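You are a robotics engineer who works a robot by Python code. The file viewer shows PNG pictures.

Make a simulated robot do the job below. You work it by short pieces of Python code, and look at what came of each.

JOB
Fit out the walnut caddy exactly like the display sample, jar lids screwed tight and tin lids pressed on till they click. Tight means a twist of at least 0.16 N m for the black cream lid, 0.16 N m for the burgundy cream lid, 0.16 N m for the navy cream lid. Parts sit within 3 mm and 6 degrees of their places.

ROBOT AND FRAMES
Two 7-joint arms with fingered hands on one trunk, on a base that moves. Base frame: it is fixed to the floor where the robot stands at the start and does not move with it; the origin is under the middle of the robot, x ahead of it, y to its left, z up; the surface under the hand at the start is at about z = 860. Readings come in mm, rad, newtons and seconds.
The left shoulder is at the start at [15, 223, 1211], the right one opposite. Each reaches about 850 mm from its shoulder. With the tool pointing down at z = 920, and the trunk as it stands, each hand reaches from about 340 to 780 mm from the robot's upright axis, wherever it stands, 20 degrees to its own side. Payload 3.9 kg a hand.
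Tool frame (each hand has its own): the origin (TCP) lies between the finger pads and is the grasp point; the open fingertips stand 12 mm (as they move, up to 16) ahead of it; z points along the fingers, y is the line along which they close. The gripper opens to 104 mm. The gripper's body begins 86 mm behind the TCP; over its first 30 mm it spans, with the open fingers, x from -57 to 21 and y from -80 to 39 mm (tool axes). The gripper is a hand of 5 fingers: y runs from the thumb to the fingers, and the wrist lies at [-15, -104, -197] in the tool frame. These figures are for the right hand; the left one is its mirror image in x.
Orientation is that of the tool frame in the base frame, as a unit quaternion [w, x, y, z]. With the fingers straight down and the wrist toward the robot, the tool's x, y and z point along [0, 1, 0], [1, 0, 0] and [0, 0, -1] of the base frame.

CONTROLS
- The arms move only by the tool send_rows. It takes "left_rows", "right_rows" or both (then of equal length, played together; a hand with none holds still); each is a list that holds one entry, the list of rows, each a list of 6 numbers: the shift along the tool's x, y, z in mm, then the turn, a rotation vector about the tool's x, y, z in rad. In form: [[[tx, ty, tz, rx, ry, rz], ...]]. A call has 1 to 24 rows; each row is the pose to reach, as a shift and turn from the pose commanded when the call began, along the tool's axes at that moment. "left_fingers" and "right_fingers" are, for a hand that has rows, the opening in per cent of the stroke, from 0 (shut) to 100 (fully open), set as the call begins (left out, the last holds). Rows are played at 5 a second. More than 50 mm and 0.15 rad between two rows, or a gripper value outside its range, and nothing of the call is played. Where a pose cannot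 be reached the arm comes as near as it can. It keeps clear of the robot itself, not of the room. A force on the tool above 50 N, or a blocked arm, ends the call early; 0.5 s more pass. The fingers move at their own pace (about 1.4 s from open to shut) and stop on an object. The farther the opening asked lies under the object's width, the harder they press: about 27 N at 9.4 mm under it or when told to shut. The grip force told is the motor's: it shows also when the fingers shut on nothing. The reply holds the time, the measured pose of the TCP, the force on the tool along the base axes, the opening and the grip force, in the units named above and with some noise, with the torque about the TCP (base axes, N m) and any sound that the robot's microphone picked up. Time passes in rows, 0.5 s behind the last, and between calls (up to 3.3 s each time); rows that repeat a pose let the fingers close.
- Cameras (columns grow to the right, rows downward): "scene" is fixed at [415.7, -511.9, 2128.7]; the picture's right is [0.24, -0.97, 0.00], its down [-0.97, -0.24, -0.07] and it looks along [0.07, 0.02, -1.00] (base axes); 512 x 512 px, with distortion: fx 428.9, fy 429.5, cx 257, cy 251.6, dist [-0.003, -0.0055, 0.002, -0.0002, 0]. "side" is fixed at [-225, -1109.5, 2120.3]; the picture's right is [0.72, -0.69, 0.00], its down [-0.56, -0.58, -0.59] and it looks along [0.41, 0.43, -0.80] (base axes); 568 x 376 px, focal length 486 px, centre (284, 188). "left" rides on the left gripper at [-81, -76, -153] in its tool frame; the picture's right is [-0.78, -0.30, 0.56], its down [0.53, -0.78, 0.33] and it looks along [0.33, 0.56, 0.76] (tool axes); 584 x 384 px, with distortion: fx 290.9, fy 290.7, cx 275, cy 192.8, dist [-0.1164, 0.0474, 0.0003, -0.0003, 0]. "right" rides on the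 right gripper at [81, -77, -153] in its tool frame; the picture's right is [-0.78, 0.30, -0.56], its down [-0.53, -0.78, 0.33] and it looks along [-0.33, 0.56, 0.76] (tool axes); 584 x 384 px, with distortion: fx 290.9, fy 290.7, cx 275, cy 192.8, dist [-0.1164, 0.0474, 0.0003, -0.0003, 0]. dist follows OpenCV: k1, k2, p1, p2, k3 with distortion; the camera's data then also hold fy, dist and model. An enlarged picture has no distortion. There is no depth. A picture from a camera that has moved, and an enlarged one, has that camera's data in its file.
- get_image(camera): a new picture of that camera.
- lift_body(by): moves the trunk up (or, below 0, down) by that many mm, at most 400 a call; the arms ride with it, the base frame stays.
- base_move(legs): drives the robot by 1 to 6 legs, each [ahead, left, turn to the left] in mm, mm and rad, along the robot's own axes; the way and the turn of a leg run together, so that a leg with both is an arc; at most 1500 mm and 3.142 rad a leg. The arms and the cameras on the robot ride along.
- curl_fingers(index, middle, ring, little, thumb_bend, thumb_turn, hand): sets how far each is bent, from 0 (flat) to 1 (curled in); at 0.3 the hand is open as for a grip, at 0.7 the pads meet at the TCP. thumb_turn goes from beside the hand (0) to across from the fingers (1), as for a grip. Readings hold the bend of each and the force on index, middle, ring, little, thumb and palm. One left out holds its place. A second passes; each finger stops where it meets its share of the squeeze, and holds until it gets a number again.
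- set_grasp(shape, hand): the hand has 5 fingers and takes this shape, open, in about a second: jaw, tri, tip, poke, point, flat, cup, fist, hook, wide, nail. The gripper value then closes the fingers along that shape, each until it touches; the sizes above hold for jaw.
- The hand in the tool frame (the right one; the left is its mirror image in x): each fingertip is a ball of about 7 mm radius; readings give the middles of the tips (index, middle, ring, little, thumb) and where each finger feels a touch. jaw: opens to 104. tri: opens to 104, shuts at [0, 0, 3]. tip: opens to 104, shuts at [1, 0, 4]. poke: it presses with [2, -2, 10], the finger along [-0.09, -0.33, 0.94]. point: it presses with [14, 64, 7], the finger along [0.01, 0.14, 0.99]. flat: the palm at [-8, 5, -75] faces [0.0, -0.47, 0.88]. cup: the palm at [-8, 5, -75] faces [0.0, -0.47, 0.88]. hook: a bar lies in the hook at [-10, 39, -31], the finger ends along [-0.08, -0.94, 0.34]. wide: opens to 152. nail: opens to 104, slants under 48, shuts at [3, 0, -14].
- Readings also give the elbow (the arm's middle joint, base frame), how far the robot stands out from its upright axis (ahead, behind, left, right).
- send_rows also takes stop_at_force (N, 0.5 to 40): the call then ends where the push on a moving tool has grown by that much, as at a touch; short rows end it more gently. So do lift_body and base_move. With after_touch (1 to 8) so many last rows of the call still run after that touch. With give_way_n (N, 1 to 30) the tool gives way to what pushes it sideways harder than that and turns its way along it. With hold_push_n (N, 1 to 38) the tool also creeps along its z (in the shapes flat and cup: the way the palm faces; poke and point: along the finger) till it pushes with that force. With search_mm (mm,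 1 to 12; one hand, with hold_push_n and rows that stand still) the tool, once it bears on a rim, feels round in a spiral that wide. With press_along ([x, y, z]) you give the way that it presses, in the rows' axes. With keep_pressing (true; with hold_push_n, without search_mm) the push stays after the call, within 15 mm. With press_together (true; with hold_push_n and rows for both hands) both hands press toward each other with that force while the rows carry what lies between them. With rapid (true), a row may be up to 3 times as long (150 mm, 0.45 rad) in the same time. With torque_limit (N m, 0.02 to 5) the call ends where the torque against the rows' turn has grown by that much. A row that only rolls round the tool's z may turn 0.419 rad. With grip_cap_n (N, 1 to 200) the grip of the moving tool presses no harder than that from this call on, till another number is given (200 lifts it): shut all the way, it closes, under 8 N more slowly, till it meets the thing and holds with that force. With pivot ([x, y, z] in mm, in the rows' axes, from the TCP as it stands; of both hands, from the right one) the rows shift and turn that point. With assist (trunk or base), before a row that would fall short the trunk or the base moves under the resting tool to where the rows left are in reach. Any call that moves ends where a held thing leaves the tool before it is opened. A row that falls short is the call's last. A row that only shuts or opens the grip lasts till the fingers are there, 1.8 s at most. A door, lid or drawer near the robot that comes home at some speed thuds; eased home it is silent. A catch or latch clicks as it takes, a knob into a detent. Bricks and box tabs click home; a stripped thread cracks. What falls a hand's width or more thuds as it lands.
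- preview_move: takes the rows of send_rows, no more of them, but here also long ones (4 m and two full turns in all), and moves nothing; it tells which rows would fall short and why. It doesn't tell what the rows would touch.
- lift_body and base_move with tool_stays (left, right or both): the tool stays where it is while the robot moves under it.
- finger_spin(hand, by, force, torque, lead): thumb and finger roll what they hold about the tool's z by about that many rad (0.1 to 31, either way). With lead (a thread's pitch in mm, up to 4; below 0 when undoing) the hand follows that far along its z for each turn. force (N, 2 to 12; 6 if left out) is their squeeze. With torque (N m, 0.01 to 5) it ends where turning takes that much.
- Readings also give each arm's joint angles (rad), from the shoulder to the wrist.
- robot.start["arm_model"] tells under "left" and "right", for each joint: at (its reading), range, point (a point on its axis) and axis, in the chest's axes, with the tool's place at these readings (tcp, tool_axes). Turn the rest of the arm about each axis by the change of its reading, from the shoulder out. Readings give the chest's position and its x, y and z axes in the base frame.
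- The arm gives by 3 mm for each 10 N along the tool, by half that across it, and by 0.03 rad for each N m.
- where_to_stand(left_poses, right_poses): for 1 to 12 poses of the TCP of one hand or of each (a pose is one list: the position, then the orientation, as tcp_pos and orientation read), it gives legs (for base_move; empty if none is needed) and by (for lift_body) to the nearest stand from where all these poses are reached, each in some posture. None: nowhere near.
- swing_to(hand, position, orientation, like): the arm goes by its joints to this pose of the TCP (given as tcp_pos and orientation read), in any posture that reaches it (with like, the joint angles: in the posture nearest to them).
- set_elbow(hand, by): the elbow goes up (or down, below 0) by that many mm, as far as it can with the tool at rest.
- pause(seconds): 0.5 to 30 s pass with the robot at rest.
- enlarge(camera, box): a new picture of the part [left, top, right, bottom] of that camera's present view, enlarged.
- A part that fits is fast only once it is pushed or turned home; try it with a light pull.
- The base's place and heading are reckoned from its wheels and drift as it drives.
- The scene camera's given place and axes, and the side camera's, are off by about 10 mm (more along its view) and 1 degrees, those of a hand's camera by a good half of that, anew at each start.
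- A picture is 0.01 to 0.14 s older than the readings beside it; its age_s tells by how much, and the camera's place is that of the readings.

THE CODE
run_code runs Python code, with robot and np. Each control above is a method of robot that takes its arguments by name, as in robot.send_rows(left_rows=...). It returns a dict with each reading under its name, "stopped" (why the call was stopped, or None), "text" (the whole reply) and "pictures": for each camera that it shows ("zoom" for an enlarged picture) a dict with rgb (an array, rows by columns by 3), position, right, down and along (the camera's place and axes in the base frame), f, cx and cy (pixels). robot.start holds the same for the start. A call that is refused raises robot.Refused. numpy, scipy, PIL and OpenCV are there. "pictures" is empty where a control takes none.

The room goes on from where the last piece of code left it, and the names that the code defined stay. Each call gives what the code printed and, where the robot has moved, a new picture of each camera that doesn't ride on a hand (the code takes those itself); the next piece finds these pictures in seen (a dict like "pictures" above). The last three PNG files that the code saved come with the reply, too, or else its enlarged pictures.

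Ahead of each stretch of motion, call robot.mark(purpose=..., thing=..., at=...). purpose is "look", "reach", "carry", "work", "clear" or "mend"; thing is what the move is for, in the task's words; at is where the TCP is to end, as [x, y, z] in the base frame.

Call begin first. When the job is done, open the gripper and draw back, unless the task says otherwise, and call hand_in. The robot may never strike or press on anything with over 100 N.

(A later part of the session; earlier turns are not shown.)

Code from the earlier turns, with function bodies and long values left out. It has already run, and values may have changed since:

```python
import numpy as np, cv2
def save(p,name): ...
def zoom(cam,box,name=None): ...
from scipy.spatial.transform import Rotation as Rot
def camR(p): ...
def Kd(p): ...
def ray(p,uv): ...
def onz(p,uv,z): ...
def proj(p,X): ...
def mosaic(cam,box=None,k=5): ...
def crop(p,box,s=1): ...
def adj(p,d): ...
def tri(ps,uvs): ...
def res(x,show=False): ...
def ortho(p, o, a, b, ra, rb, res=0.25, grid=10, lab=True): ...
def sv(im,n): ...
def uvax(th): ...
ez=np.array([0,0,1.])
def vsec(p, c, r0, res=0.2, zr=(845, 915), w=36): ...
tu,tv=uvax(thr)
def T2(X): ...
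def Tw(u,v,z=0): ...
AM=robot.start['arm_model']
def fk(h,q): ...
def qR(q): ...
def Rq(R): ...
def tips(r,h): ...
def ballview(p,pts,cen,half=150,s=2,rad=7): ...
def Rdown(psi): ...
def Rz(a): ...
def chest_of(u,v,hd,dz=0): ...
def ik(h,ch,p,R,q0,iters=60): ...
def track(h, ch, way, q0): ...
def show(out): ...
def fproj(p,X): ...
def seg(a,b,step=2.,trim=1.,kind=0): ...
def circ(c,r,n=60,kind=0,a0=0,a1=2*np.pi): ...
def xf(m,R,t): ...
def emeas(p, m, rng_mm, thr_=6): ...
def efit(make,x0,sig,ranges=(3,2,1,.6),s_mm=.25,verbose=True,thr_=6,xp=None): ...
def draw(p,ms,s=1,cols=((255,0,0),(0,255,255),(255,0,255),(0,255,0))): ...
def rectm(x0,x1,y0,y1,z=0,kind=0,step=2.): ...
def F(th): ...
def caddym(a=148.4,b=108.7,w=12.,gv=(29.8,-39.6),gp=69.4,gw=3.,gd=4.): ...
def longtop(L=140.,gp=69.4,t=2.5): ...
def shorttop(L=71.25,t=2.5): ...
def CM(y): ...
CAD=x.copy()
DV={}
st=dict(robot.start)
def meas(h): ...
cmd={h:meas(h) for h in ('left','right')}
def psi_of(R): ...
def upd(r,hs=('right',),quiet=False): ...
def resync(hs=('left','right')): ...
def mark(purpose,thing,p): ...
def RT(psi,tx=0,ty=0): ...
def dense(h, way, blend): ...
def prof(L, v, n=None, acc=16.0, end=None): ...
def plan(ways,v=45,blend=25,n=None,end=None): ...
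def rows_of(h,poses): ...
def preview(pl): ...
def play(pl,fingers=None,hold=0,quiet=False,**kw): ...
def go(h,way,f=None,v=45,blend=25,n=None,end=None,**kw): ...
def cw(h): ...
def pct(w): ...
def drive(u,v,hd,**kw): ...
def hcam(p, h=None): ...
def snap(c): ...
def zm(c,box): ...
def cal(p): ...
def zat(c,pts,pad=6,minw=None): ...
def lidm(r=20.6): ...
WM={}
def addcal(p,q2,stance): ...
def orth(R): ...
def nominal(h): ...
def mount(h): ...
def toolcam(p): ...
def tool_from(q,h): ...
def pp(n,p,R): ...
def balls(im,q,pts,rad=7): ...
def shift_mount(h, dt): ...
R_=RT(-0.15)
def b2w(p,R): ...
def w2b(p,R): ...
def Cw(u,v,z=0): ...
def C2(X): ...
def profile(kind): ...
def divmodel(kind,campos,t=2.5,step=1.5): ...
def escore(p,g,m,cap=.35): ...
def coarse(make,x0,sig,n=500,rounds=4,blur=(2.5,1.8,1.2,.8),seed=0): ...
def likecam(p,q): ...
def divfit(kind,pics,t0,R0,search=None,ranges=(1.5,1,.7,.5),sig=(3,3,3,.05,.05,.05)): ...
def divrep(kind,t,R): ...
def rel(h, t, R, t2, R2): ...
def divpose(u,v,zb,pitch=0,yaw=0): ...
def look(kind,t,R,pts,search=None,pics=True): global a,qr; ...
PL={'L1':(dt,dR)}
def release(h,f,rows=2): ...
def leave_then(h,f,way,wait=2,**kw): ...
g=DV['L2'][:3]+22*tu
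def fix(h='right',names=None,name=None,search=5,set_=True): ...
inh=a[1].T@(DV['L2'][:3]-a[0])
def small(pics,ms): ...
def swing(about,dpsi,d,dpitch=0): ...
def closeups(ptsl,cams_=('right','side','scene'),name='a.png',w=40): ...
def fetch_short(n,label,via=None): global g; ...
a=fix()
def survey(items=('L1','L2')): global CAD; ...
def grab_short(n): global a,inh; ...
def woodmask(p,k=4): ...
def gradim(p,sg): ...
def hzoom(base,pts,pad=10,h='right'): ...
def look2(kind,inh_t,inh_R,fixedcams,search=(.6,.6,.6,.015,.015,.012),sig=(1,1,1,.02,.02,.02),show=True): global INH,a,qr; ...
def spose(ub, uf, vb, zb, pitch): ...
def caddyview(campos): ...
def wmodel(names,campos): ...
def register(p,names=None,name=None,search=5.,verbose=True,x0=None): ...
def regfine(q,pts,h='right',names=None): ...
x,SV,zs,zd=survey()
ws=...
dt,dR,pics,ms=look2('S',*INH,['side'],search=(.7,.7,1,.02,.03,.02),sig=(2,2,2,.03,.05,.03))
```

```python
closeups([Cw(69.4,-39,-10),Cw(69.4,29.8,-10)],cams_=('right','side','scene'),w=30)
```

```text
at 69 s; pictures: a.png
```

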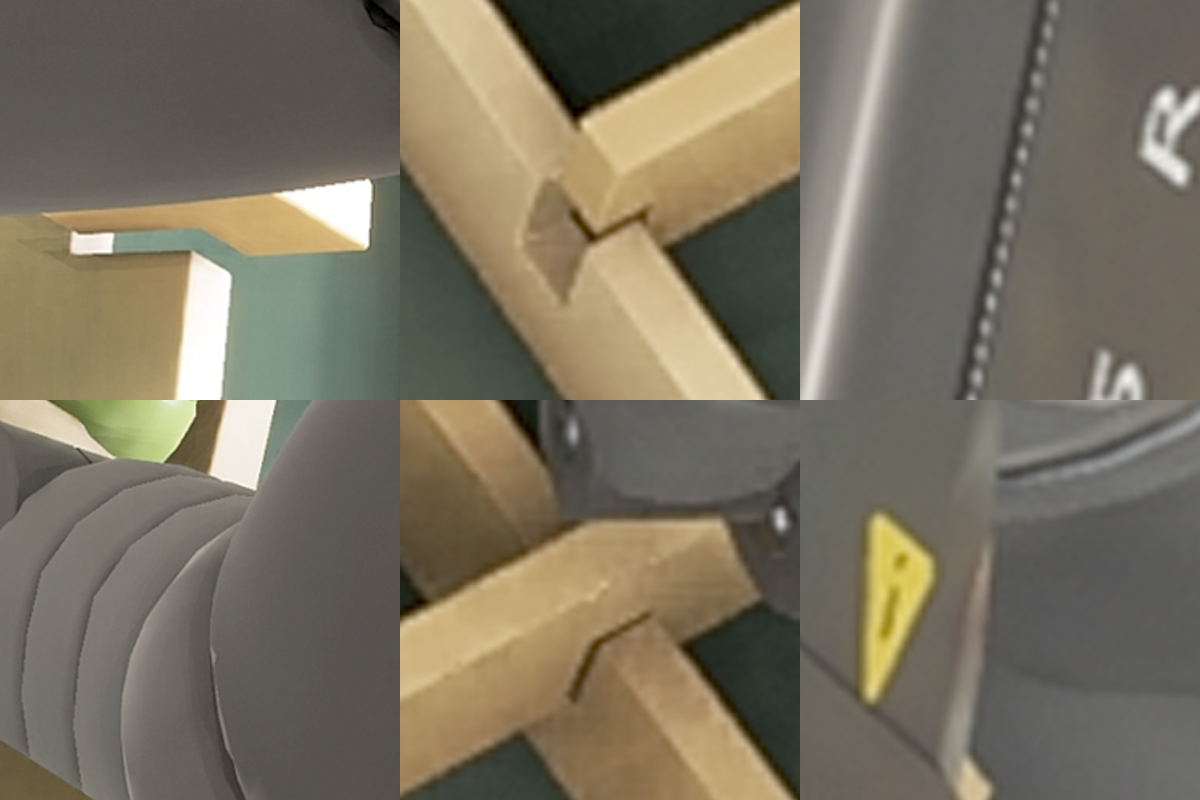

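```python
cmd['right']=w2b(*a)
be=Cw(69.0,99,-20)
ws=[swing(be,dp,[du,dv,dz]) for dp,du,dv,dz in [(-.3,-.1,-.3,-.3),(-.7,-.25,-.4,-.6),(-1.1,-.35,-.4,-1.),(-.9,-.3,-.4,-1.5),(-.4,-.1,-.4,-2.),(.1,.1,-.4,-2.5),(.3,.15,-.4,-3.)]]
r=play({'right':[w2b(*w) for w in ws]},stop_at_force=6)
dt,dR,pics,ms=look2('S',*INH,['side'],search=(.7,.7,1,.02,.03,.02),sig=(2,2,2,.03,.05,.03),show=False)
closeups([Cw(69.4,-39,-10),Cw(69.4,29.8,-10)],cams_=('right','side'),w=30)
```

```text
t=71.1 stopped: None ["right joints allow a turn about the tool's z of: [1.047, -2.618]"]
  right T [1055.6  236.6  896.3] psi -87.65 tilt [-4.51 -1.54] F [-2.2, 0.2, 4.5] Tq [-0.03, 0.04, -0.02] w 0.0 grip 15.5 [8.8, 7.9, 0.0, 0.0, 16.5, 0.0]
  fit [(66, 456, 0.04), (243, 453, 0.06)] sd [0.1943 0.0854 0.246  0.0041 0.005  0.0017]
  bottom ends (caddy u,v,z): [ 68.82 100.96 -23.89] [ 65.68 -41.56 -20.16] top centre [ 6.750e+01  3.027e+01 -3.000e-02] rot(uvz) deg [ -1.67  -0.68 -91.27] lean -0.61
  actual T [1061.16  237.82  898.27] psi -87.79 tilt(u,v) [ 2.74 -3.93]
  cmd    T [1063.01  237.14  894.5 ] psi -87.32 tilt(u,v) [ 2.83 -3.89]
  in hand [-28.15  -1.34  -0.49] [0.2  0.46 1.41]
at 71 s; pictures: scene, side, a.png
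```

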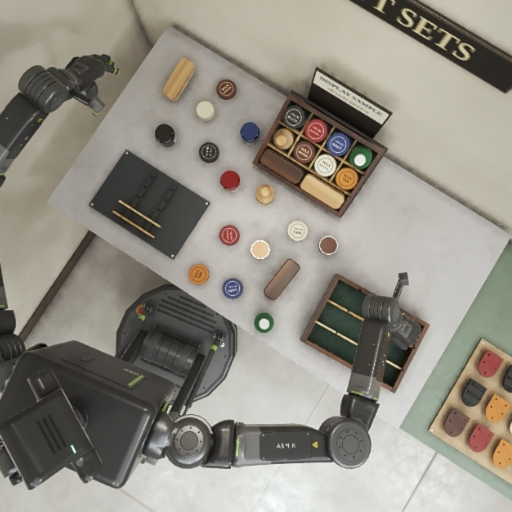

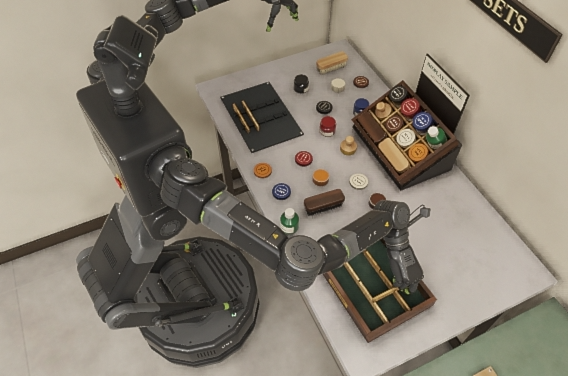

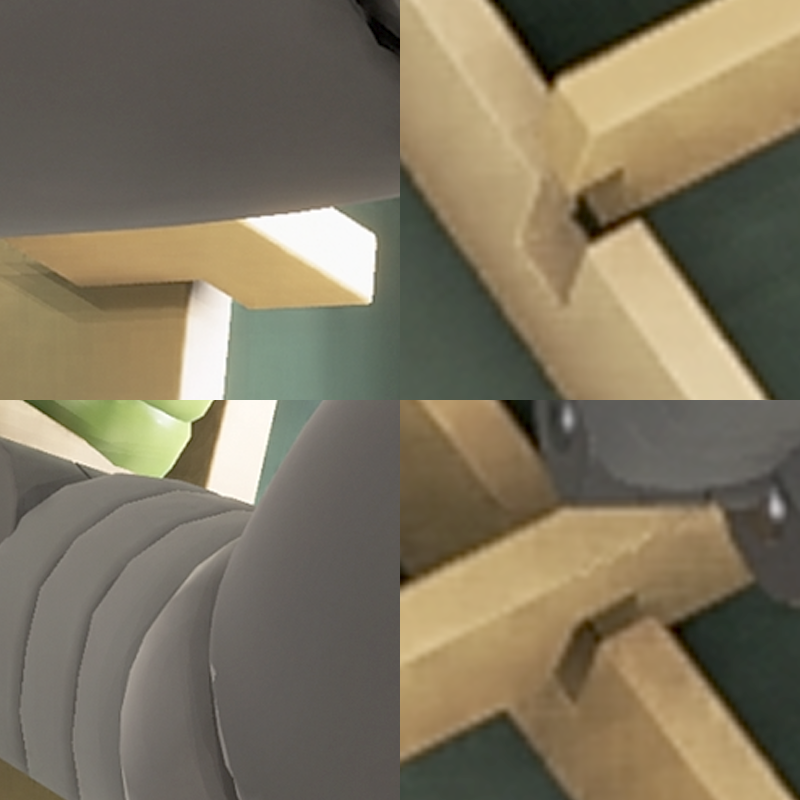

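```python
def turn(about,axis,deg,pose):
    Q=Rot.from_rotvec(np.array(axis)*np.radians(deg)).as_matrix(); return about+Q@(pose[0]-about),Q@pose[1]
CU,CV=F(CAD[3])[:,0],F(CAD[3])[:,1]
p0,R0=cw('right'); gp=p0+R0@[0,0,4]
ws=[]
for dz,pit,du in [(2.5,0,-.8),(4.5,.8,-.8),(5,2,-.6),(5,3,-.3),(5,3,0),(5,3,.3)]:
    p,R=turn(gp,CU,pit,(p0,R0)); ws.append((p+du*CU-.5*CV+[0,0,dz],R))
r=play({'right':[w2b(*w) for w in ws]},hold=1)
dt,dR,pics,ms=look2('S',*INH,['side'],search=(.7,.7,1,.02,.03,.02),sig=(2,2,2,.03,.05,.03),show=False)
closeups([Cw(69.4,-39,-10),Cw(69.4,29.8,-10)],cams_=('right','side'),w=30)
```

```text
t=72.6 stopped: None ["right joints allow a turn about the tool's z of: [1.222, -1.396]"]
  right T [1056.5  237.1  899.8] psi -87.50 tilt [-1.62 -2.43] F [-0.7, 0.1, -0.9] Tq [0.05, 0.02, -0.02] w 0.0 grip 15.8 [8.0, 7.6, 0.0, 0.0, 15.5, 0.0]
  fit [(86, 456, 0.05), (238, 453, 0.06)] sd [0.134  0.0892 0.2176 0.0037 0.005  0.0015]
  bottom ends (caddy u,v,z): [ 68.74 101.49 -20.53] [ 67.77 -41.1  -21.99] top centre [68.59 29.96  0.74] rot(uvz) deg [ -0.22   1.15 -90.38] lean -0.87
  actual T [1061.61  237.59  900.69] psi -87.59 tilt(u,v) [ 2.68 -0.94]
  cmd    T [1063.35  236.45  899.51] psi -87.45 tilt(u,v) [ 2.66 -0.9 ]
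  in hand [-28.1   -0.86  -0.28] [ 0.28 -0.86 -0.59]
at 73 s; pictures: scene, side, a.png
```

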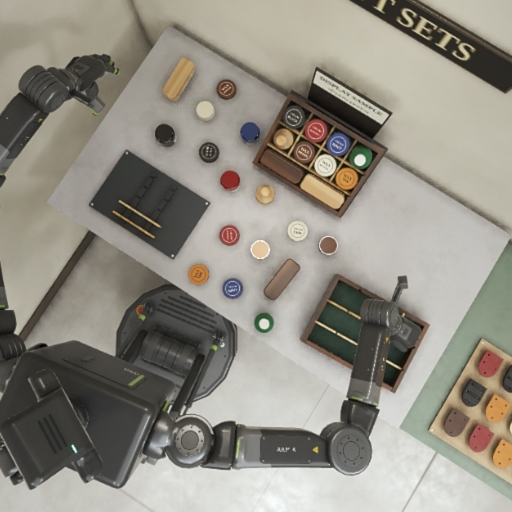

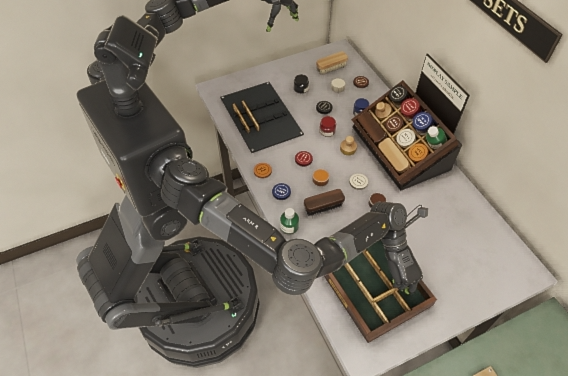

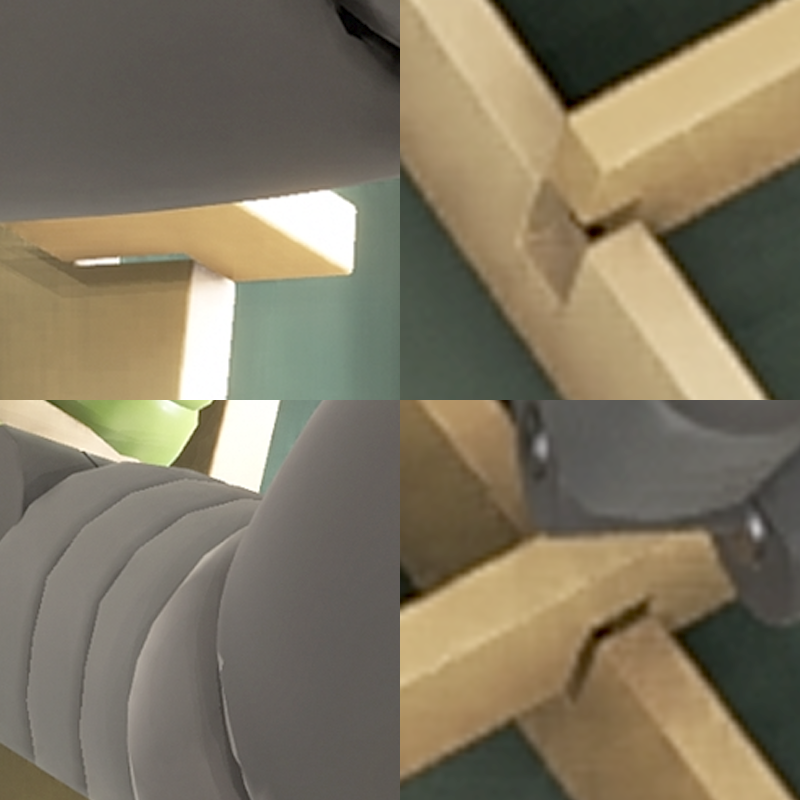

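```python
p0,R0=cw('right'); gp=p0+R0@[0,0,4]
ws=[]
for k in range(1,6):
    p,R=turn(gp,ez,.2*k,turn(gp,CU,.35*k,(p0,R0))); ws.append((p+.08*k*CU-[0,0,.15*k],R))
r=play({'right':[w2b(*w) for w in ws]},hold=1)
dt,dR,pics,ms=look2('S',*INH,['side'],search=(.7,.7,1,.02,.03,.02),sig=(2,2,2,.03,.05,.03),show=False)
closeups([Cw(69.4,-39,-10),Cw(69.4,29.8,-10)],cams_=('right','side'),w=30)
```

```text
t=73.9 stopped: None ["right joints allow a turn about the tool's z of: [1.396, -1.396]"]
  right T [1057.9  235.9  898.4] psi -86.73 tilt [ 0.19 -2.8 ] F [-1.3, 0.6, -0.8] Tq [-0.01, -0.01, -0.03] w 0.0 grip 16.1 [8.7, 7.6, 0.1, 0.1, 16.4, 0.1]
  fit [(106, 456, 0.03), (206, 453, 0.07)] sd [0.1452 0.1009 0.2584 0.0036 0.0061 0.0017]
  bottom ends (caddy u,v,z): [ 69.27 101.1  -18.75] [ 69.94 -41.32 -25.83] top centre [70.   28.8  -0.32] rot(uvz) deg [  1.44   3.03 -89.68] lean -1.00
  actual T [1063.18  236.91  900.02] psi -86.73 tilt(u,v) [2.46 0.9 ]
  cmd    T [1063.76  236.35  898.76] psi -86.53 tilt(u,v) [2.54 0.89]
  in hand [-28.46  -1.42  -0.81] [0.02 0.44 0.31]
at 74 s; pictures: scene, side, a.png
```

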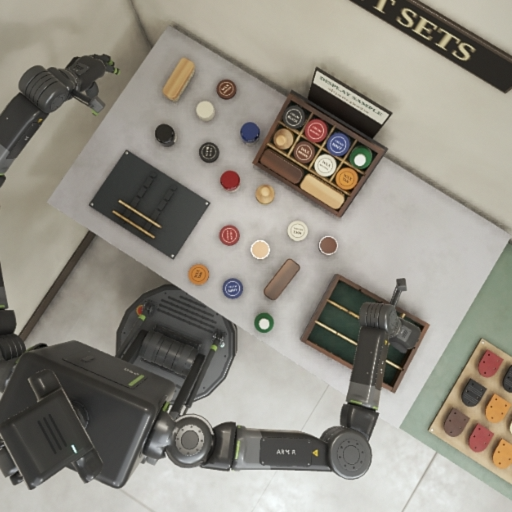

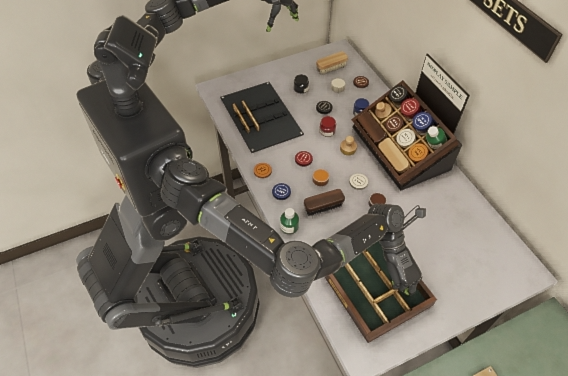

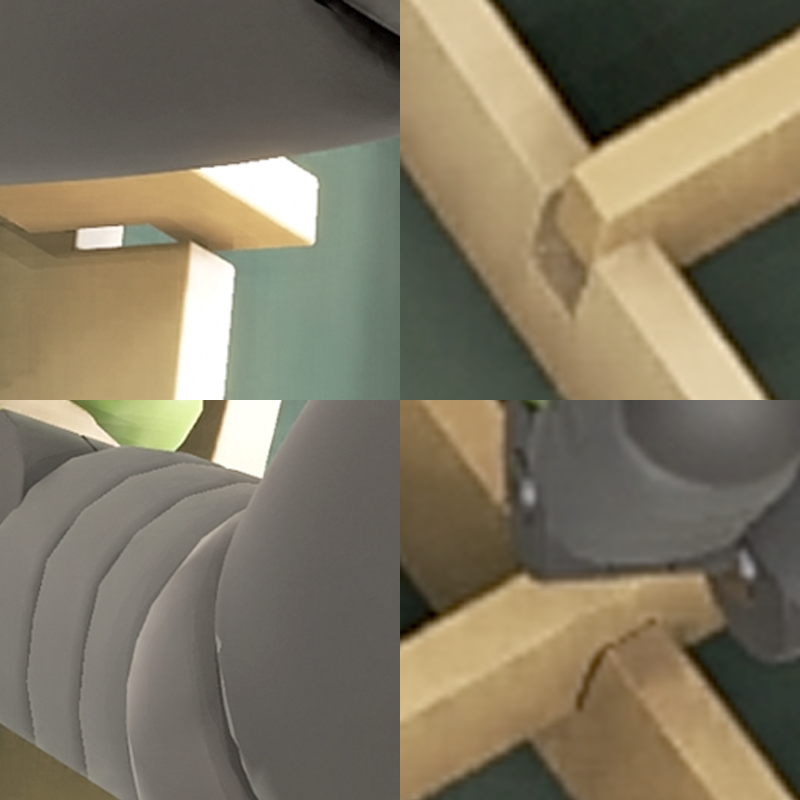

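```python
p0,R0=cw('right'); gp=p0+R0@[0,0,4]
ws=[]
for du,dz,pit,yw in [(-.7,.2,0,-.3),(-1.4,.1,-.1,-.6),(-1.8,-.5,-.4,-.8),(-2.0,-1.5,-.9,-.8),(-2.0,-3,-1.5,-.8),(-1.8,-5,-2.2,-.8),(-1.5,-8,-2.7,-.8),(-1.3,-11,-2.9,-.8),(-1.3,-13.5,-2.9,-.8)]:
    p,R=turn(gp,ez,yw,turn(gp,CU,pit,(p0,R0))); ws.append((p+du*CU+[0,0,dz],R))
r=play({'right':[w2b(*w) for w in ws]},stop_at_force=7)
dt,dR,pics,ms=look2('S',*INH,['side'],search=(.7,.7,1,.02,.03,.02),sig=(2,2,2,.03,.05,.03),show=False)
closeups([Cw(69.4,-39,-10),Cw(69.4,29.8,-10)],cams_=('right','side'),w=30)
```

```text
t=76.0 stopped: None ["right joints allow a turn about the tool's z of: [1.222, -1.396]"]
  right T [1057.9  237.2  886.7] psi -87.24 tilt [-2.28 -2.22] F [-2.4, -0.3, 3.4] Tq [-0.02, 0.02, -0.04] w 0.0 grip 16.3 [9.2, 8.0, 0.0, 0.1, 16.2, 0.0]
  fit [(57, 456, 0.05), (193, 453, 0.05)] sd [0.2612 0.1051 0.31   0.0045 0.0068 0.0022]
  bottom ends (caddy u,v,z): [ 68.8  101.59 -32.26] [ 69.1  -41.01 -32.89] top centre [ 69.08  30.19 -10.58] rot(uvz) deg [-7.000e-02  4.700e-01 -8.988e+01] lean -0.35
  actual T [1061.82  238.22  888.87] psi -87.29 tilt(u,v) [ 2.92 -1.73]
  cmd    T [1062.45  236.48  885.26] psi -87.20 tilt(u,v) [ 2.68 -2.04]
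  in hand [-28.49  -0.74  -0.37] [-0.35  0.05 -0.51]
at 76 s; pictures: scene, side, a.png
```

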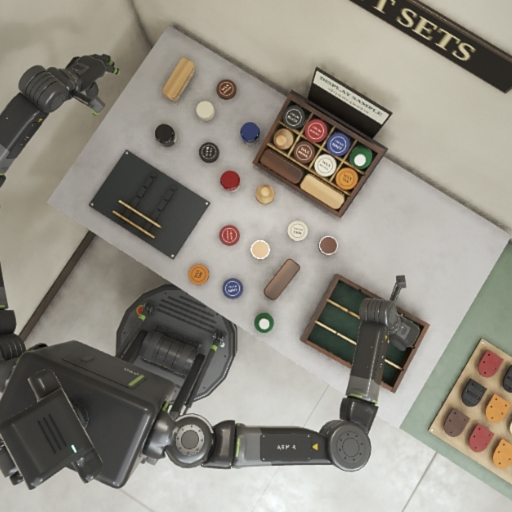

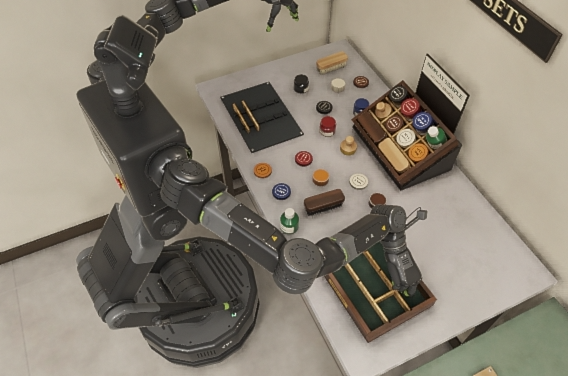

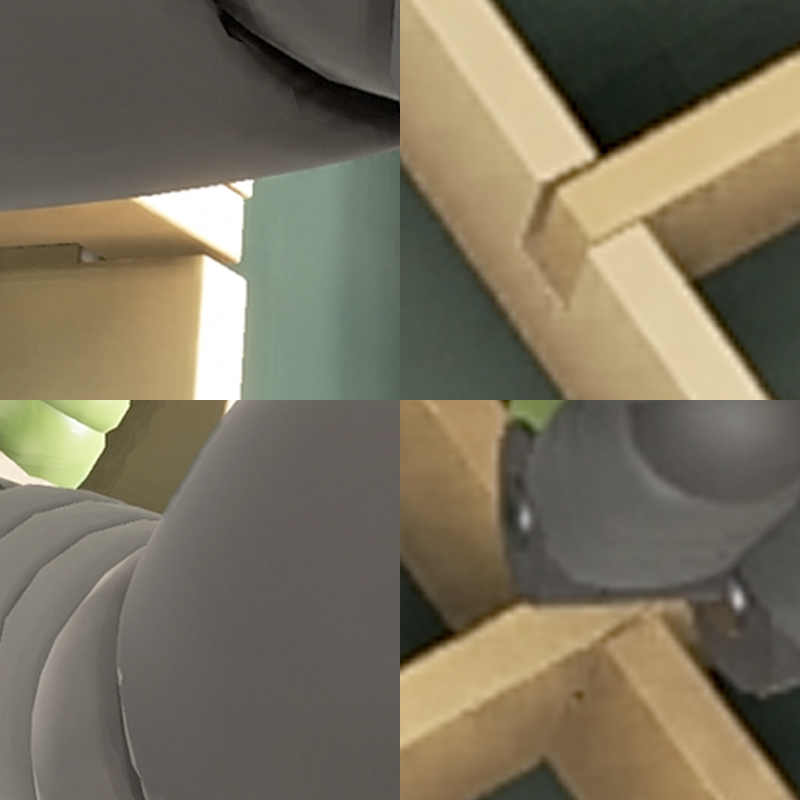

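```python
cmd['right']=w2b(a[0]-[0,0,2],a[1])
PL['S1']=(Cw(69.3,29.3,-9.3),F(CAD[3]-np.pi/2))
ERR=6*tu-4*tv-3*ez
p0,R0=cw('right')
pl=fetch_short('S2','',via=[(p0+[0,0,66]-50*tu,R0),(Tw(720,235,965),RT(-40))])
mark('reach','second short divider',g)
r=play(pl,{'right':15})
a=fix()
x,SV,zs,zd=survey(('L1','L2','S1'))
sv(np.hstack([cv2.copyMakeBorder(snap('right')['rgb'],0,128,0,0,0),zs['rgb']]),'a.png')
```

```text
preview 25 rows: every row is in reach
right fingertips at the last pose, as now bent (base frame): [[564.0, -99.0, 903.0], [558.0, -116.0, 904.0], [543.0, -128.0, 974.0], [537.0, -139.0, 979.0], [547.0, -104.0, 905.0]]
t=80.4 stopped: None ["right joints allow a turn about the tool's z of: [1.396, -4.363]"]
  right T [712.2 234.7 960.8] psi -39.74 tilt [ 0.09 -0.33] F [0.5, -1.0, 0.0] Tq [0.0, 0.0, 0.03] w 15.6 grip 0.1 [0.0, 0.0, 0.0, 0.0, 0.0, 0.1]
t=84.1 stopped: None ["right joints allow a turn about the tool's z of: [0.175, -2.618]"]
  right T [238.5 111.7 902.6] psi -0.28 tilt [ 0.39 -0.15] F [-0.5, -0.1, -0.4] Tq [0.0, -0.02, -0.01] w 15.6 grip 0.0 [0.1, 0.0, 0.0, 0.0, 0.1, 0.0]
  fit [(420, 1392, 0.2)] sd [0.2939 0.2491 0.2171 0.0007 0.0007 0.0006]
  cam shift T [ 0.13  5.01 -0.36] rot deg T [ 0.12 -0.13  0.08]
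actual T [237.47 116.49 901.7 ] psi -0.16 tilt(u,v) [0.18 0.38]
cmd    T [243.83 114.02 904.5 ] psi -0.15 tilt(u,v) [0. 0.]
  fit [(600, 770, 0.11), (615, 770, 0.08)] sd [0.0274 0.0259 0.0601 0.0002]
caddy moved [-0.17 -0.06  0.03] -0.015
L1 [-0.63 30.11 -9.49] yaw 0.03 pitch 0.12
L2 [  0.3  -40.23  -8.5 ] yaw 0.01 pitch -0.01
S1 [68.67 29.31 -9.69] yaw -90.20 pitch -0.01
at 84 s; pictures: scene, side, a.png
```

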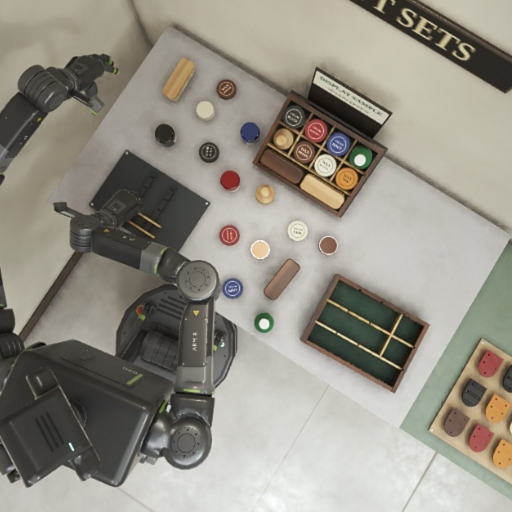

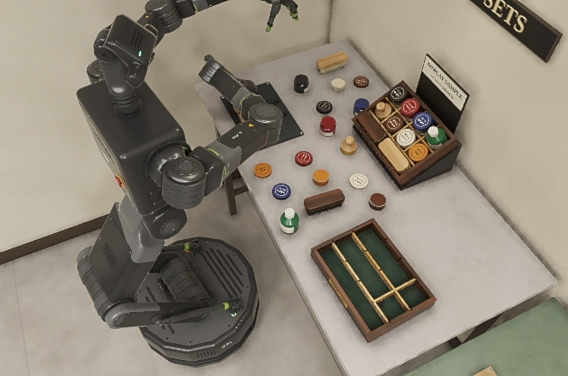

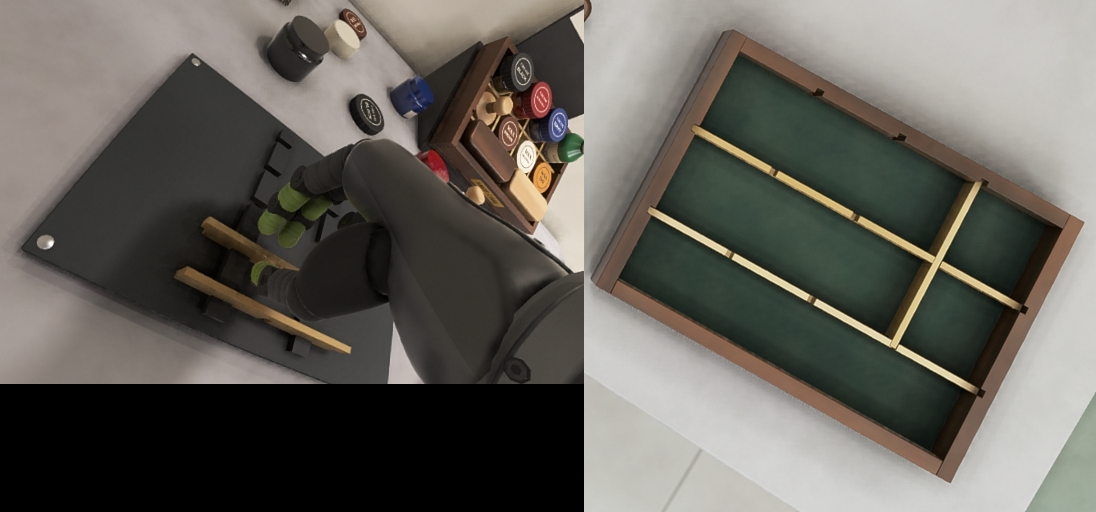

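```python
for n in ('L1','L2'): y=SV[n]; WM['c'+n]=xf(longtop(140.2,69.45),F(y[3]),y[:3]); PL[n]=(y[:3],F(y[3]))
y=SV['S1']; WM['cS1']=xf(shorttop(71.3),F(y[3]),y[:3]); PL['S1']=(y[:3],F(y[3])); NAMES=['caddy','browntin','cL1','cL2','cS1','tantin','neutrallid']
def plan24(ways,extra=0,**kw):
    for v in (kw.pop('v',45),47,49.3):
        pl=plan(ways,v=v,**kw)
        if len(next(iter(pl.values())))+extra<=24: break
    return pl
g=DV['S2'][:3]-26*tu; g[2]=883.3
grab_short('S2')
Rin=np.diag([1,-1,-1.])
tg=spose(-69.6,-69.6,99.3,9,-1); Rp=tg[1]@Rin.T; hov=tg[0]-Rp@inh-ERR; p0=cw('right')[0]
pl=plan24({'right':[(p0+[0,0,30],R_),(p0+[0,0,66]+40*tu+20*tv,R_),(Tw(640,220,965),RT(28)),(hov+[0,0,25]-25*tu,Rp),(hov,Rp)]},blend=14)
r=preview(pl)
if 'every row is in reach' in r['text']:
    mark('carry','second short divider',Cw(-69.4,3,-12))
    r=play(pl); print(st['right_joint angles'])
    dt,dR,pics,ms=look2('S',inh,Rin,['scene','side'],search=(1,1,1,.03,.03,.04),sig=(2,2,2,.04,.05,.05))
```

```text
[0.5, -0.2, 0.7] [0.0, 0.0, 0.0, 0.1, 0.0, 0.0]
t=86.8 stopped: None ["right joints allow a turn about the tool's z of: [0.175, -2.618]"]
  right T [240.6 111.8 883.6] psi -0.28 tilt [-0.2   0.28] F [2.1, -1.1, -0.3] Tq [0.03, -0.03, 0.05] w 0.0 grip 16.1 [7.6, 9.0, 0.1, 0.0, 14.9, 0.0]
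[[8.2, 7.7, 4.7], [-9.1, 8.1, 4.5], [-25.6, -7.4, -61.3], [-35.8, -7.7, -67.4], [-0.2, -6.7, 3.0]] [[8.9, 4.1, 4.1], [-8.8, 3.8, 4.6], None, None, [0.2, -1.3, 3.2]]
  fit [(419, 1171, 0.18)] sd [0.2833 0.2548 0.237  0.0007 0.0007 0.0005]
  cam shift T [-0.61  6.13  0.45] rot deg T [-0.07 -0.16  0.02]
actual T [238.52 117.41 884.12] psi -0.20 tilt(u,v) [ 0.05 -0.37]
cmd    T [237.83 118.02 883.3 ] psi -0.15 tilt(u,v) [-0.  0.]
[-25.31194064   0.69816147  -1.36391782]
preview 22 rows: every row is in reach
right fingertips at the last pose, as now bent (base frame): [[388.0, -762.0, 934.0], [405.0, -767.0, 933.0], [418.0, -786.0, 998.0], [428.0, -790.0, 1004.0], [393.0, -778.0, 935.0]]
t=92.2 stopped: None ["right joints allow a turn about the tool's z of: [4.014, -1.745]", 'heard: thud']
  right T [921.6 176.  933. ] psi 93.31 tilt [-0.72  0.68] F [0.3, 0.1, -0.2] Tq [0.02, -0.01, 0.01] w 0.0 grip 16.0 [0.0, 0.0, 0.0, 0.1, 0.1, 0.0]
[1.248, 1.412, -1.401, 1.297, 2.224, -1.445, -1.674]
  fit [(14, 453, 0.01), (40, 421, 0.46), (10, 453, 0.31)] sd [0.1628 0.2589 0.4089 0.0204 0.0121 0.0026]
  bottom ends (caddy u,v,z): [-73.16  99.59  14.81] [-73.08 -42.96  11.16] top centre [-73.9   27.75  34.97] rot(uvz) deg [  2.76  -0.45 -89.98] lean 2.04
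  actual T [923.5  176.25 934.06] psi 93.33 tilt(u,v) [-0.31 -0.7 ]
  cmd    T [920.18 178.72 935.03] psi 93.30 tilt(u,v) [ 0.06 -1.  ]
  in hand [-22.98   2.41  -1.88] [ 2.39 -2.15  0.04]
at 92 s; pictures: scene, side, a.png
```

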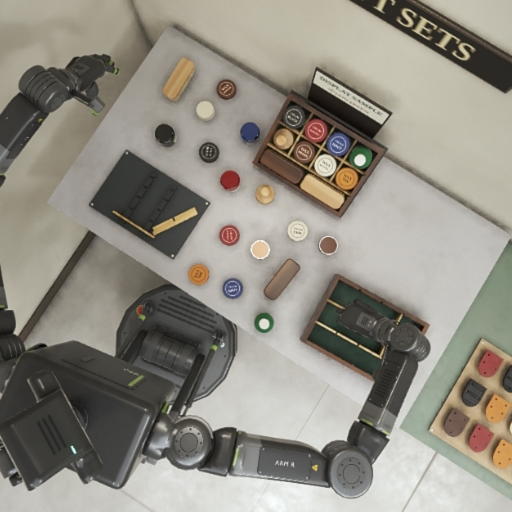

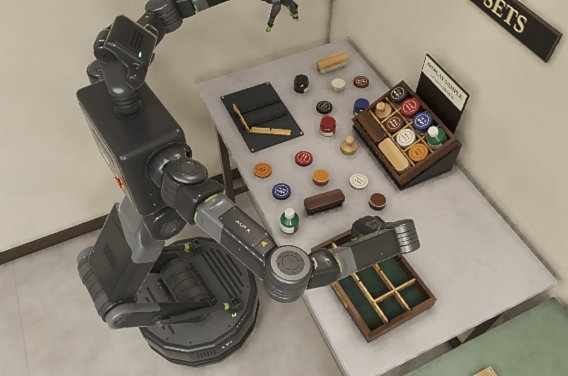

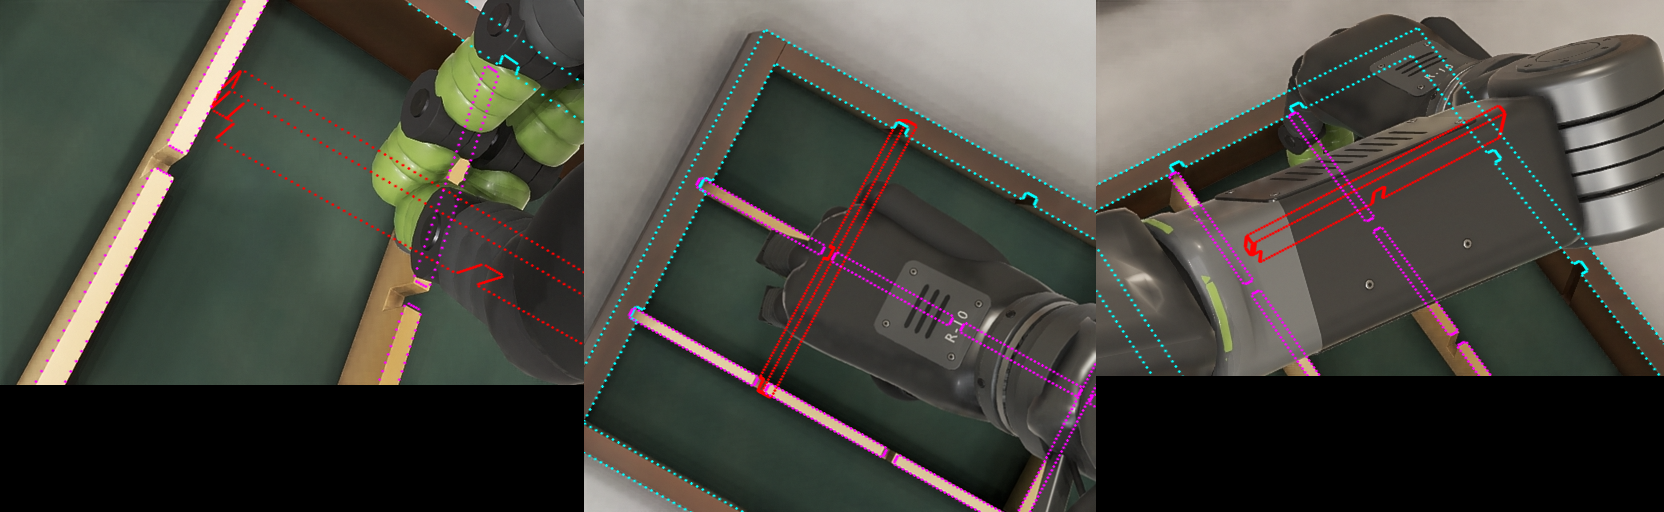

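```python
zs=cal(zat('scene',[Tw(150,60,870),Tw(420,260,870),Tw(150,260,870),Tw(420,60,870)],2)); zd=cal(zat('side',[Tw(150,60,870),Tw(420,260,870),Tw(150,260,870),Tw(420,60,870)],2))
zs2=cal(zat('scene',[Tw(350,160,870)],30)); zd2=cal(zat('side',[Tw(350,160,870)],30))
o=Tw(0,0,868)
sv(np.hstack([ortho(zs2,o,tu,tv,(270,430),(60,250),.22),ortho(zd2,o,tu,tv,(270,430),(60,250),.22)]),'a.png')
sv(cv2.resize(zd2['rgb'],None,fx=2,fy=2,interpolation=cv2.INTER_CUBIC),'b.png')
print(st['right_fingertips'],st['right_bend'])
```

```text
[[8.6, 6.2, 3.0], [-9.8, 2.7, 1.6], [-24.6, -4.4, -65.6], [-37.2, -6.1, -71.2], [0.4, 0.1, 1.8]] [0.71, 0.71, 1.0, 1.0, 0.71, 1.0]
at 92 s; pictures: a.png, b.png
```

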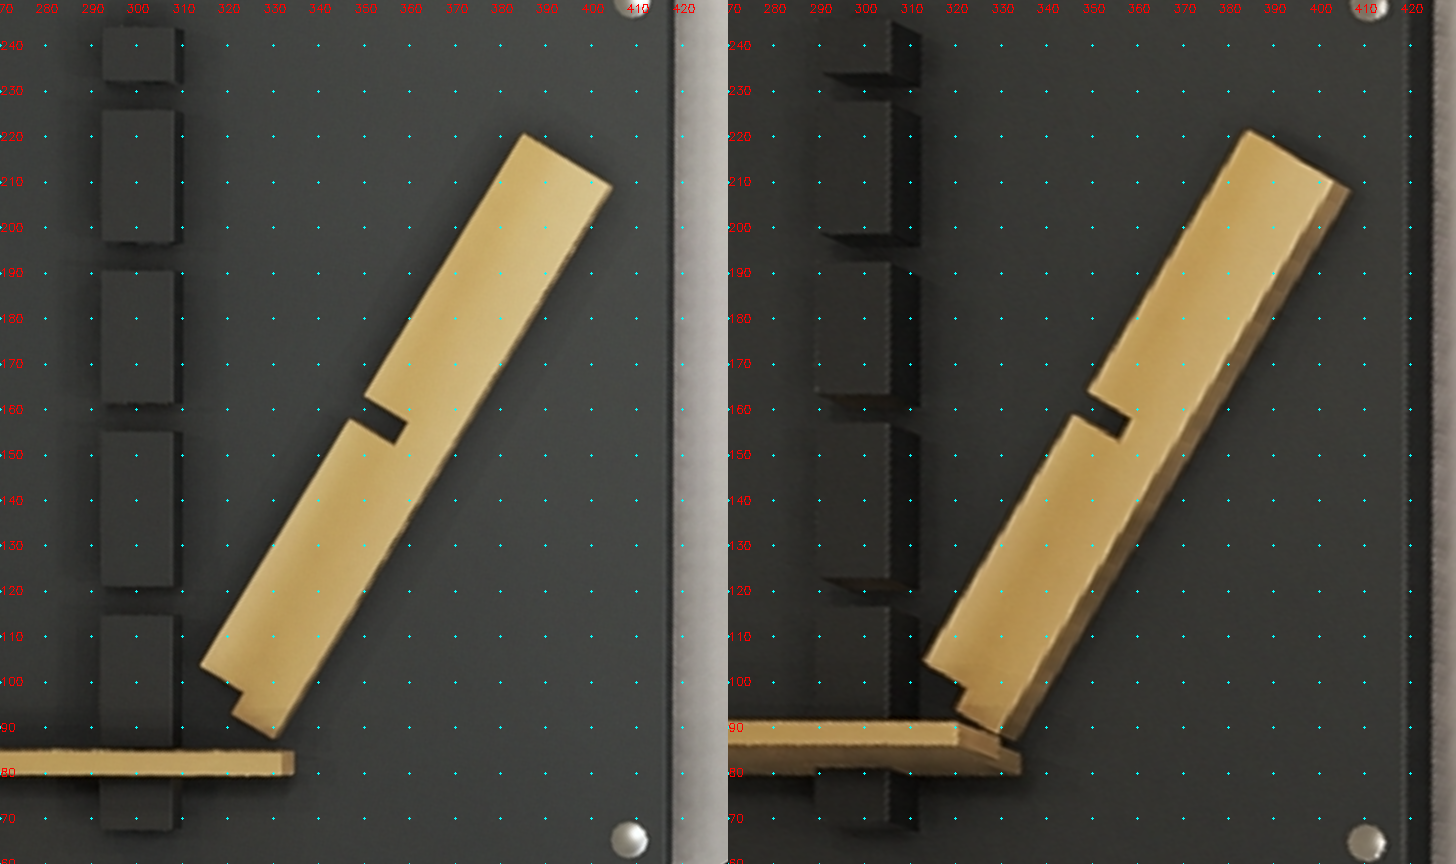

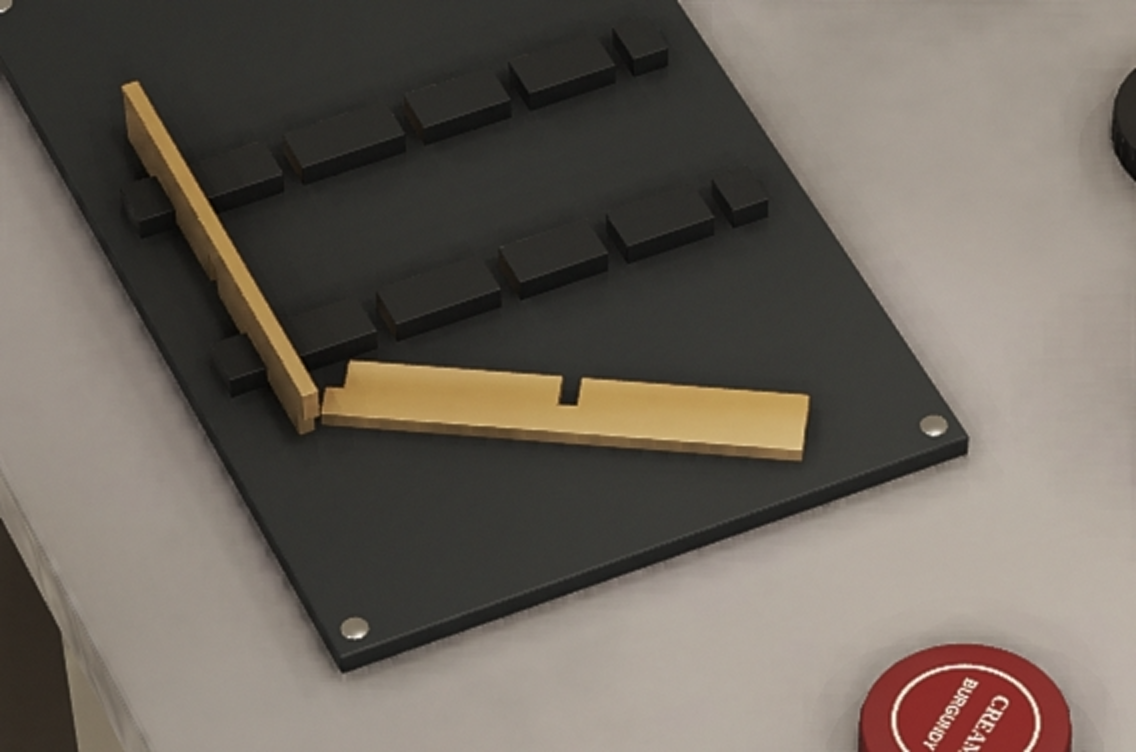

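```python
def chest_now():
    p,R=b2w(st['chest position'],np.array(st['chest axes']).T); return p,R
ch=chest_now()
# exact pose of the lying divider
dd=(0.522*tu+0.853*tv); dd/=np.linalg.norm(dd); ww=np.cross(dd,ez)
Rl=np.array([-dd,np.cross(ww,-dd),ww]).T; tl_=Tw(367.3,148.3,866)
(ft_,fR),ms=divfit('S',[zs2,zd2],tl_,Rl,search=[1,1,1,.01,.01,.01]); print(T2(ft_),(np.array([tu,tv,ez])@fR).round(3))
sv(np.hstack([draw(zs2,[ms[0][1]])[68:444],draw(zd2,[ms[1][1]])]),'a.png')
dd=-fR[:,0]*[1,1,0]; dd/=np.linalg.norm(dd); ww=np.cross(dd,ez)
gpt=ft_+dd*(71.3-20)-ww*11; print('pinch at',T2(gpt))
Rpick=np.array([dd,ww,-ez]).T; print(psi_of(Rpick))
def RTv(y,z): y=np.array(y,float); z=np.array(z,float); y=np.array([tu,tv,ez]).T@y/np.linalg.norm(y); z=np.array([tu,tv,ez]).T@z/np.linalg.norm(z); return np.array([np.cross(y,z),y,z]).T
def sols(h,p,R,n=30,seed=0):
    rs=np.random.RandomState(seed); lo,hi=np.array(AM[h]['range']).T; out=[]
    for i in range(n):
        q0=np.array([1.3,.7,-1.4,1.5,0,0,0])+rs.uniform(-1,1,7)*[.5,.5,.5,.5,2.5,1.8,2.8]
        q,err,mar,el=ik(h,ch,p,R,np.clip(q0,lo,hi))
        if err<1 and all(np.abs(q-o[0]).max()>.6 for o in out): out.append((q,mar,T2(el)))
    for q,mar,el in out: print('  ',q.round(2),'margin %.2f'%mar,'elbow',el.round(0))
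    return out
print('left now',st['left_joint angles'])
print('pick'); s1=sols('left',gpt+[0,0,5],Rpick)
print('hover'); s2=sols('left',gpt+[0,0,110],Rpick)
HL=Tw(460,260,1030); RL=RTv([1,0,1],[1,0,-1]); print('hand-over left'); s3=sols('left',HL,RL)
HR=Tw(460,172,1030); RR=RTv([-1,0,1],[-1,0,-1]); print('hand-over right', st['right_joint angles']); s4=sols('right',HR,RR)
```

```text
fit [(315, 421, 0.16), (414, 421, 0.13)] sd [0.051  0.1051 0.0617 0.0051 0.0014 0.0022]
[367.38372075 148.61537899 867.00765077] [[-0.519 -0.016  0.855]
 [-0.855  0.009 -0.519]
 [ 0.001 -1.    -0.018]]
pinch at [384.6025285  198.17547039 867.00765077]
-121.26129479578935
left now [1.56, 0.679, -1.269, 1.073, -1.965, 1.206, -2.754]
pick
   [ 1.53  0.19 -1.99  0.92 -0.68  1.29  1.33] margin 0.58 elbow [ 177.   11. 1175.]
   [ 1.38  0.22 -1.64  0.92  2.13 -1.41 -1.71] margin 0.60 elbow [1.690e+02 1.000e+00 1.135e+03]
hover
   [ 1.73  0.23 -1.98  1.03 -0.59  1.37  1.43] margin 0.59 elbow [ 163.    5. 1241.]
   [ 1.56  0.27 -1.62  1.03  2.23 -1.5  -1.58] margin 0.51 elbow [ 153.    3. 1193.]
hand-over left
   [ 1.53  0.28 -1.88  0.88  0.14  1.14  1.32] margin 0.69 elbow [ 148.    0. 1177.]
   [ 1.16  0.23 -0.96  0.88 -0.81  1.27  1.71] margin 0.63 elbow [ 167.  -17. 1081.]
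   [ 1.16  0.23 -0.96  0.88  2.33 -1.27 -1.43] margin 0.53 elbow [ 167.  -17. 1081.]
   [ 1.66  0.22 -2.23  0.88 -2.63 -1.19 -1.98] margin 0.24 elbow [ 166.    8. 1214.]
hand-over right [1.248, 1.412, -1.401, 1.297, 2.224, -1.445, -1.674]
   [ 1.56  0.9  -1.87  1.79  0.2   0.51  1.17] margin 0.69 elbow [ 917.   35. 1191.]
   [ 0.83  0.79 -0.87  1.79 -0.94  0.71  2.04] margin 0.73 elbow [ 903.   -5. 1047.]
   [ 0.86  0.81 -0.92  1.79  2.25 -0.69 -1.12] margin 0.61 elbow [ 906.   -2. 1054.]
   [ 1.75  0.84 -2.15  1.79 -2.59 -0.56 -2.25] margin 0.27 elbow [ 904.   44. 1231.]
   [ 0.51  0.35 -0.22  1.79  1.65 -1.24 -0.87] margin 0.73 elbow [793. -44. 940.]
at 92 s; pictures: a.png
```

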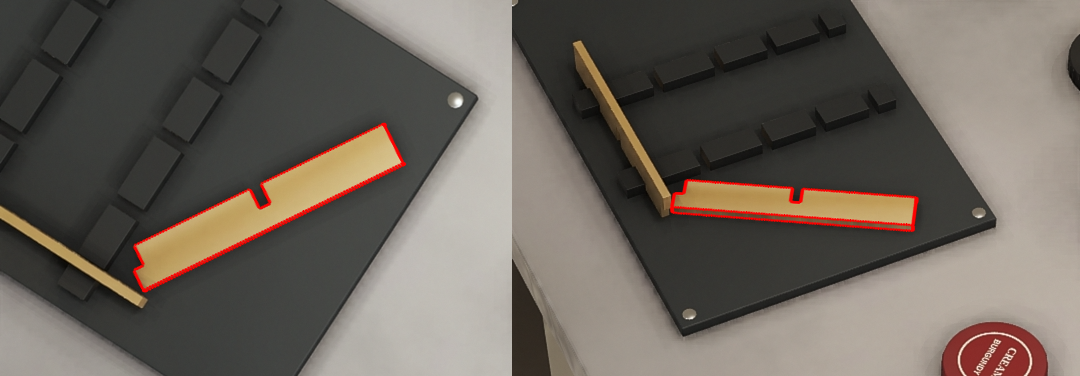

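```python
gpt=ft_+dd*(71.3-26)-ww*11; gpt[2]=864.3; print(T2(gpt))
qa=np.array(st['left_joint angles']); qb=ik('left',ch,gpt+[0,0,120],Rpick,[1.6,.25,-1.7,1.03,-.9,1.37,1.5])[0]; print(qb.round(2))
def sweep(h,qa,qb,n=9):
    sx=-1 if h=='left' else 1
    for s in np.linspace(0,1,n):
        t,R,pts,_=fk(h,qa+(qb-qa)*s); W_=lambda x:T2(ch[0]+ch[1]@x).round(0)
        print('%.2f'%s,'tcp',W_(t),'tips',W_(t+R@[0,62,5]),W_(t+R@[0,-62,5]),'cam',W_(t+R@[81*sx,-77,-153]),'elbow',W_(pts[3]))
sweep('left',qa,qb)
```

```text
[381.48887783 193.04661286 864.3       ]
[ 1.61  0.29 -1.7   1.07 -0.84  1.46  1.56]
0.00 tcp [  77.  327. 1072.] tips [  66.  388. 1067.] [  88.  266. 1067.] cam [ 170.  265. 1225.] elbow [  42.  -71. 1201.]
0.12 tcp [ 145.  330. 1061.] tips [ 117.  383. 1044.] [ 177.  278. 1068.] cam [ 187.  307. 1244.] elbow [  53.  -60. 1202.]
0.25 tcp [ 202.  334. 1055.] tips [ 164.  369. 1020.] [ 246.  299. 1081.] cam [ 183.  340. 1243.] elbow [  65.  -50. 1202.]
0.38 tcp [ 246.  334. 1047.] tips [210. 346. 997.] [ 290.  326. 1090.] cam [ 170.  356. 1219.] elbow [  78.  -40. 1203.]
0.50 tcp [ 280.  329. 1034.] tips [257. 313. 978.] [ 311.  349. 1084.] cam [ 160.  347. 1179.] elbow [  91.  -30. 1204.]
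0.62 tcp [ 307.  312. 1016.] tips [303. 274. 966.] [ 317.  355. 1059.] cam [ 163.  312. 1139.] elbow [ 104.  -22. 1205.]
0.75 tcp [331. 282. 997.] tips [349. 234. 963.] [ 317.  337. 1024.] cam [ 184.  260. 1115.] elbow [ 118.  -14. 1206.]
0.88 tcp [355. 241. 985.] tips [393. 195. 968.] [319. 291. 993.] cam [ 222.  204. 1115.] elbow [ 132.   -6. 1207.]
1.00 tcp [381. 193. 984.] tips [434. 161. 979.] [328. 225. 979.] cam [ 274.  164. 1137.] elbow [ 146.    0. 1208.]
at 92 s; pictures: none, as the robot has not moved
```

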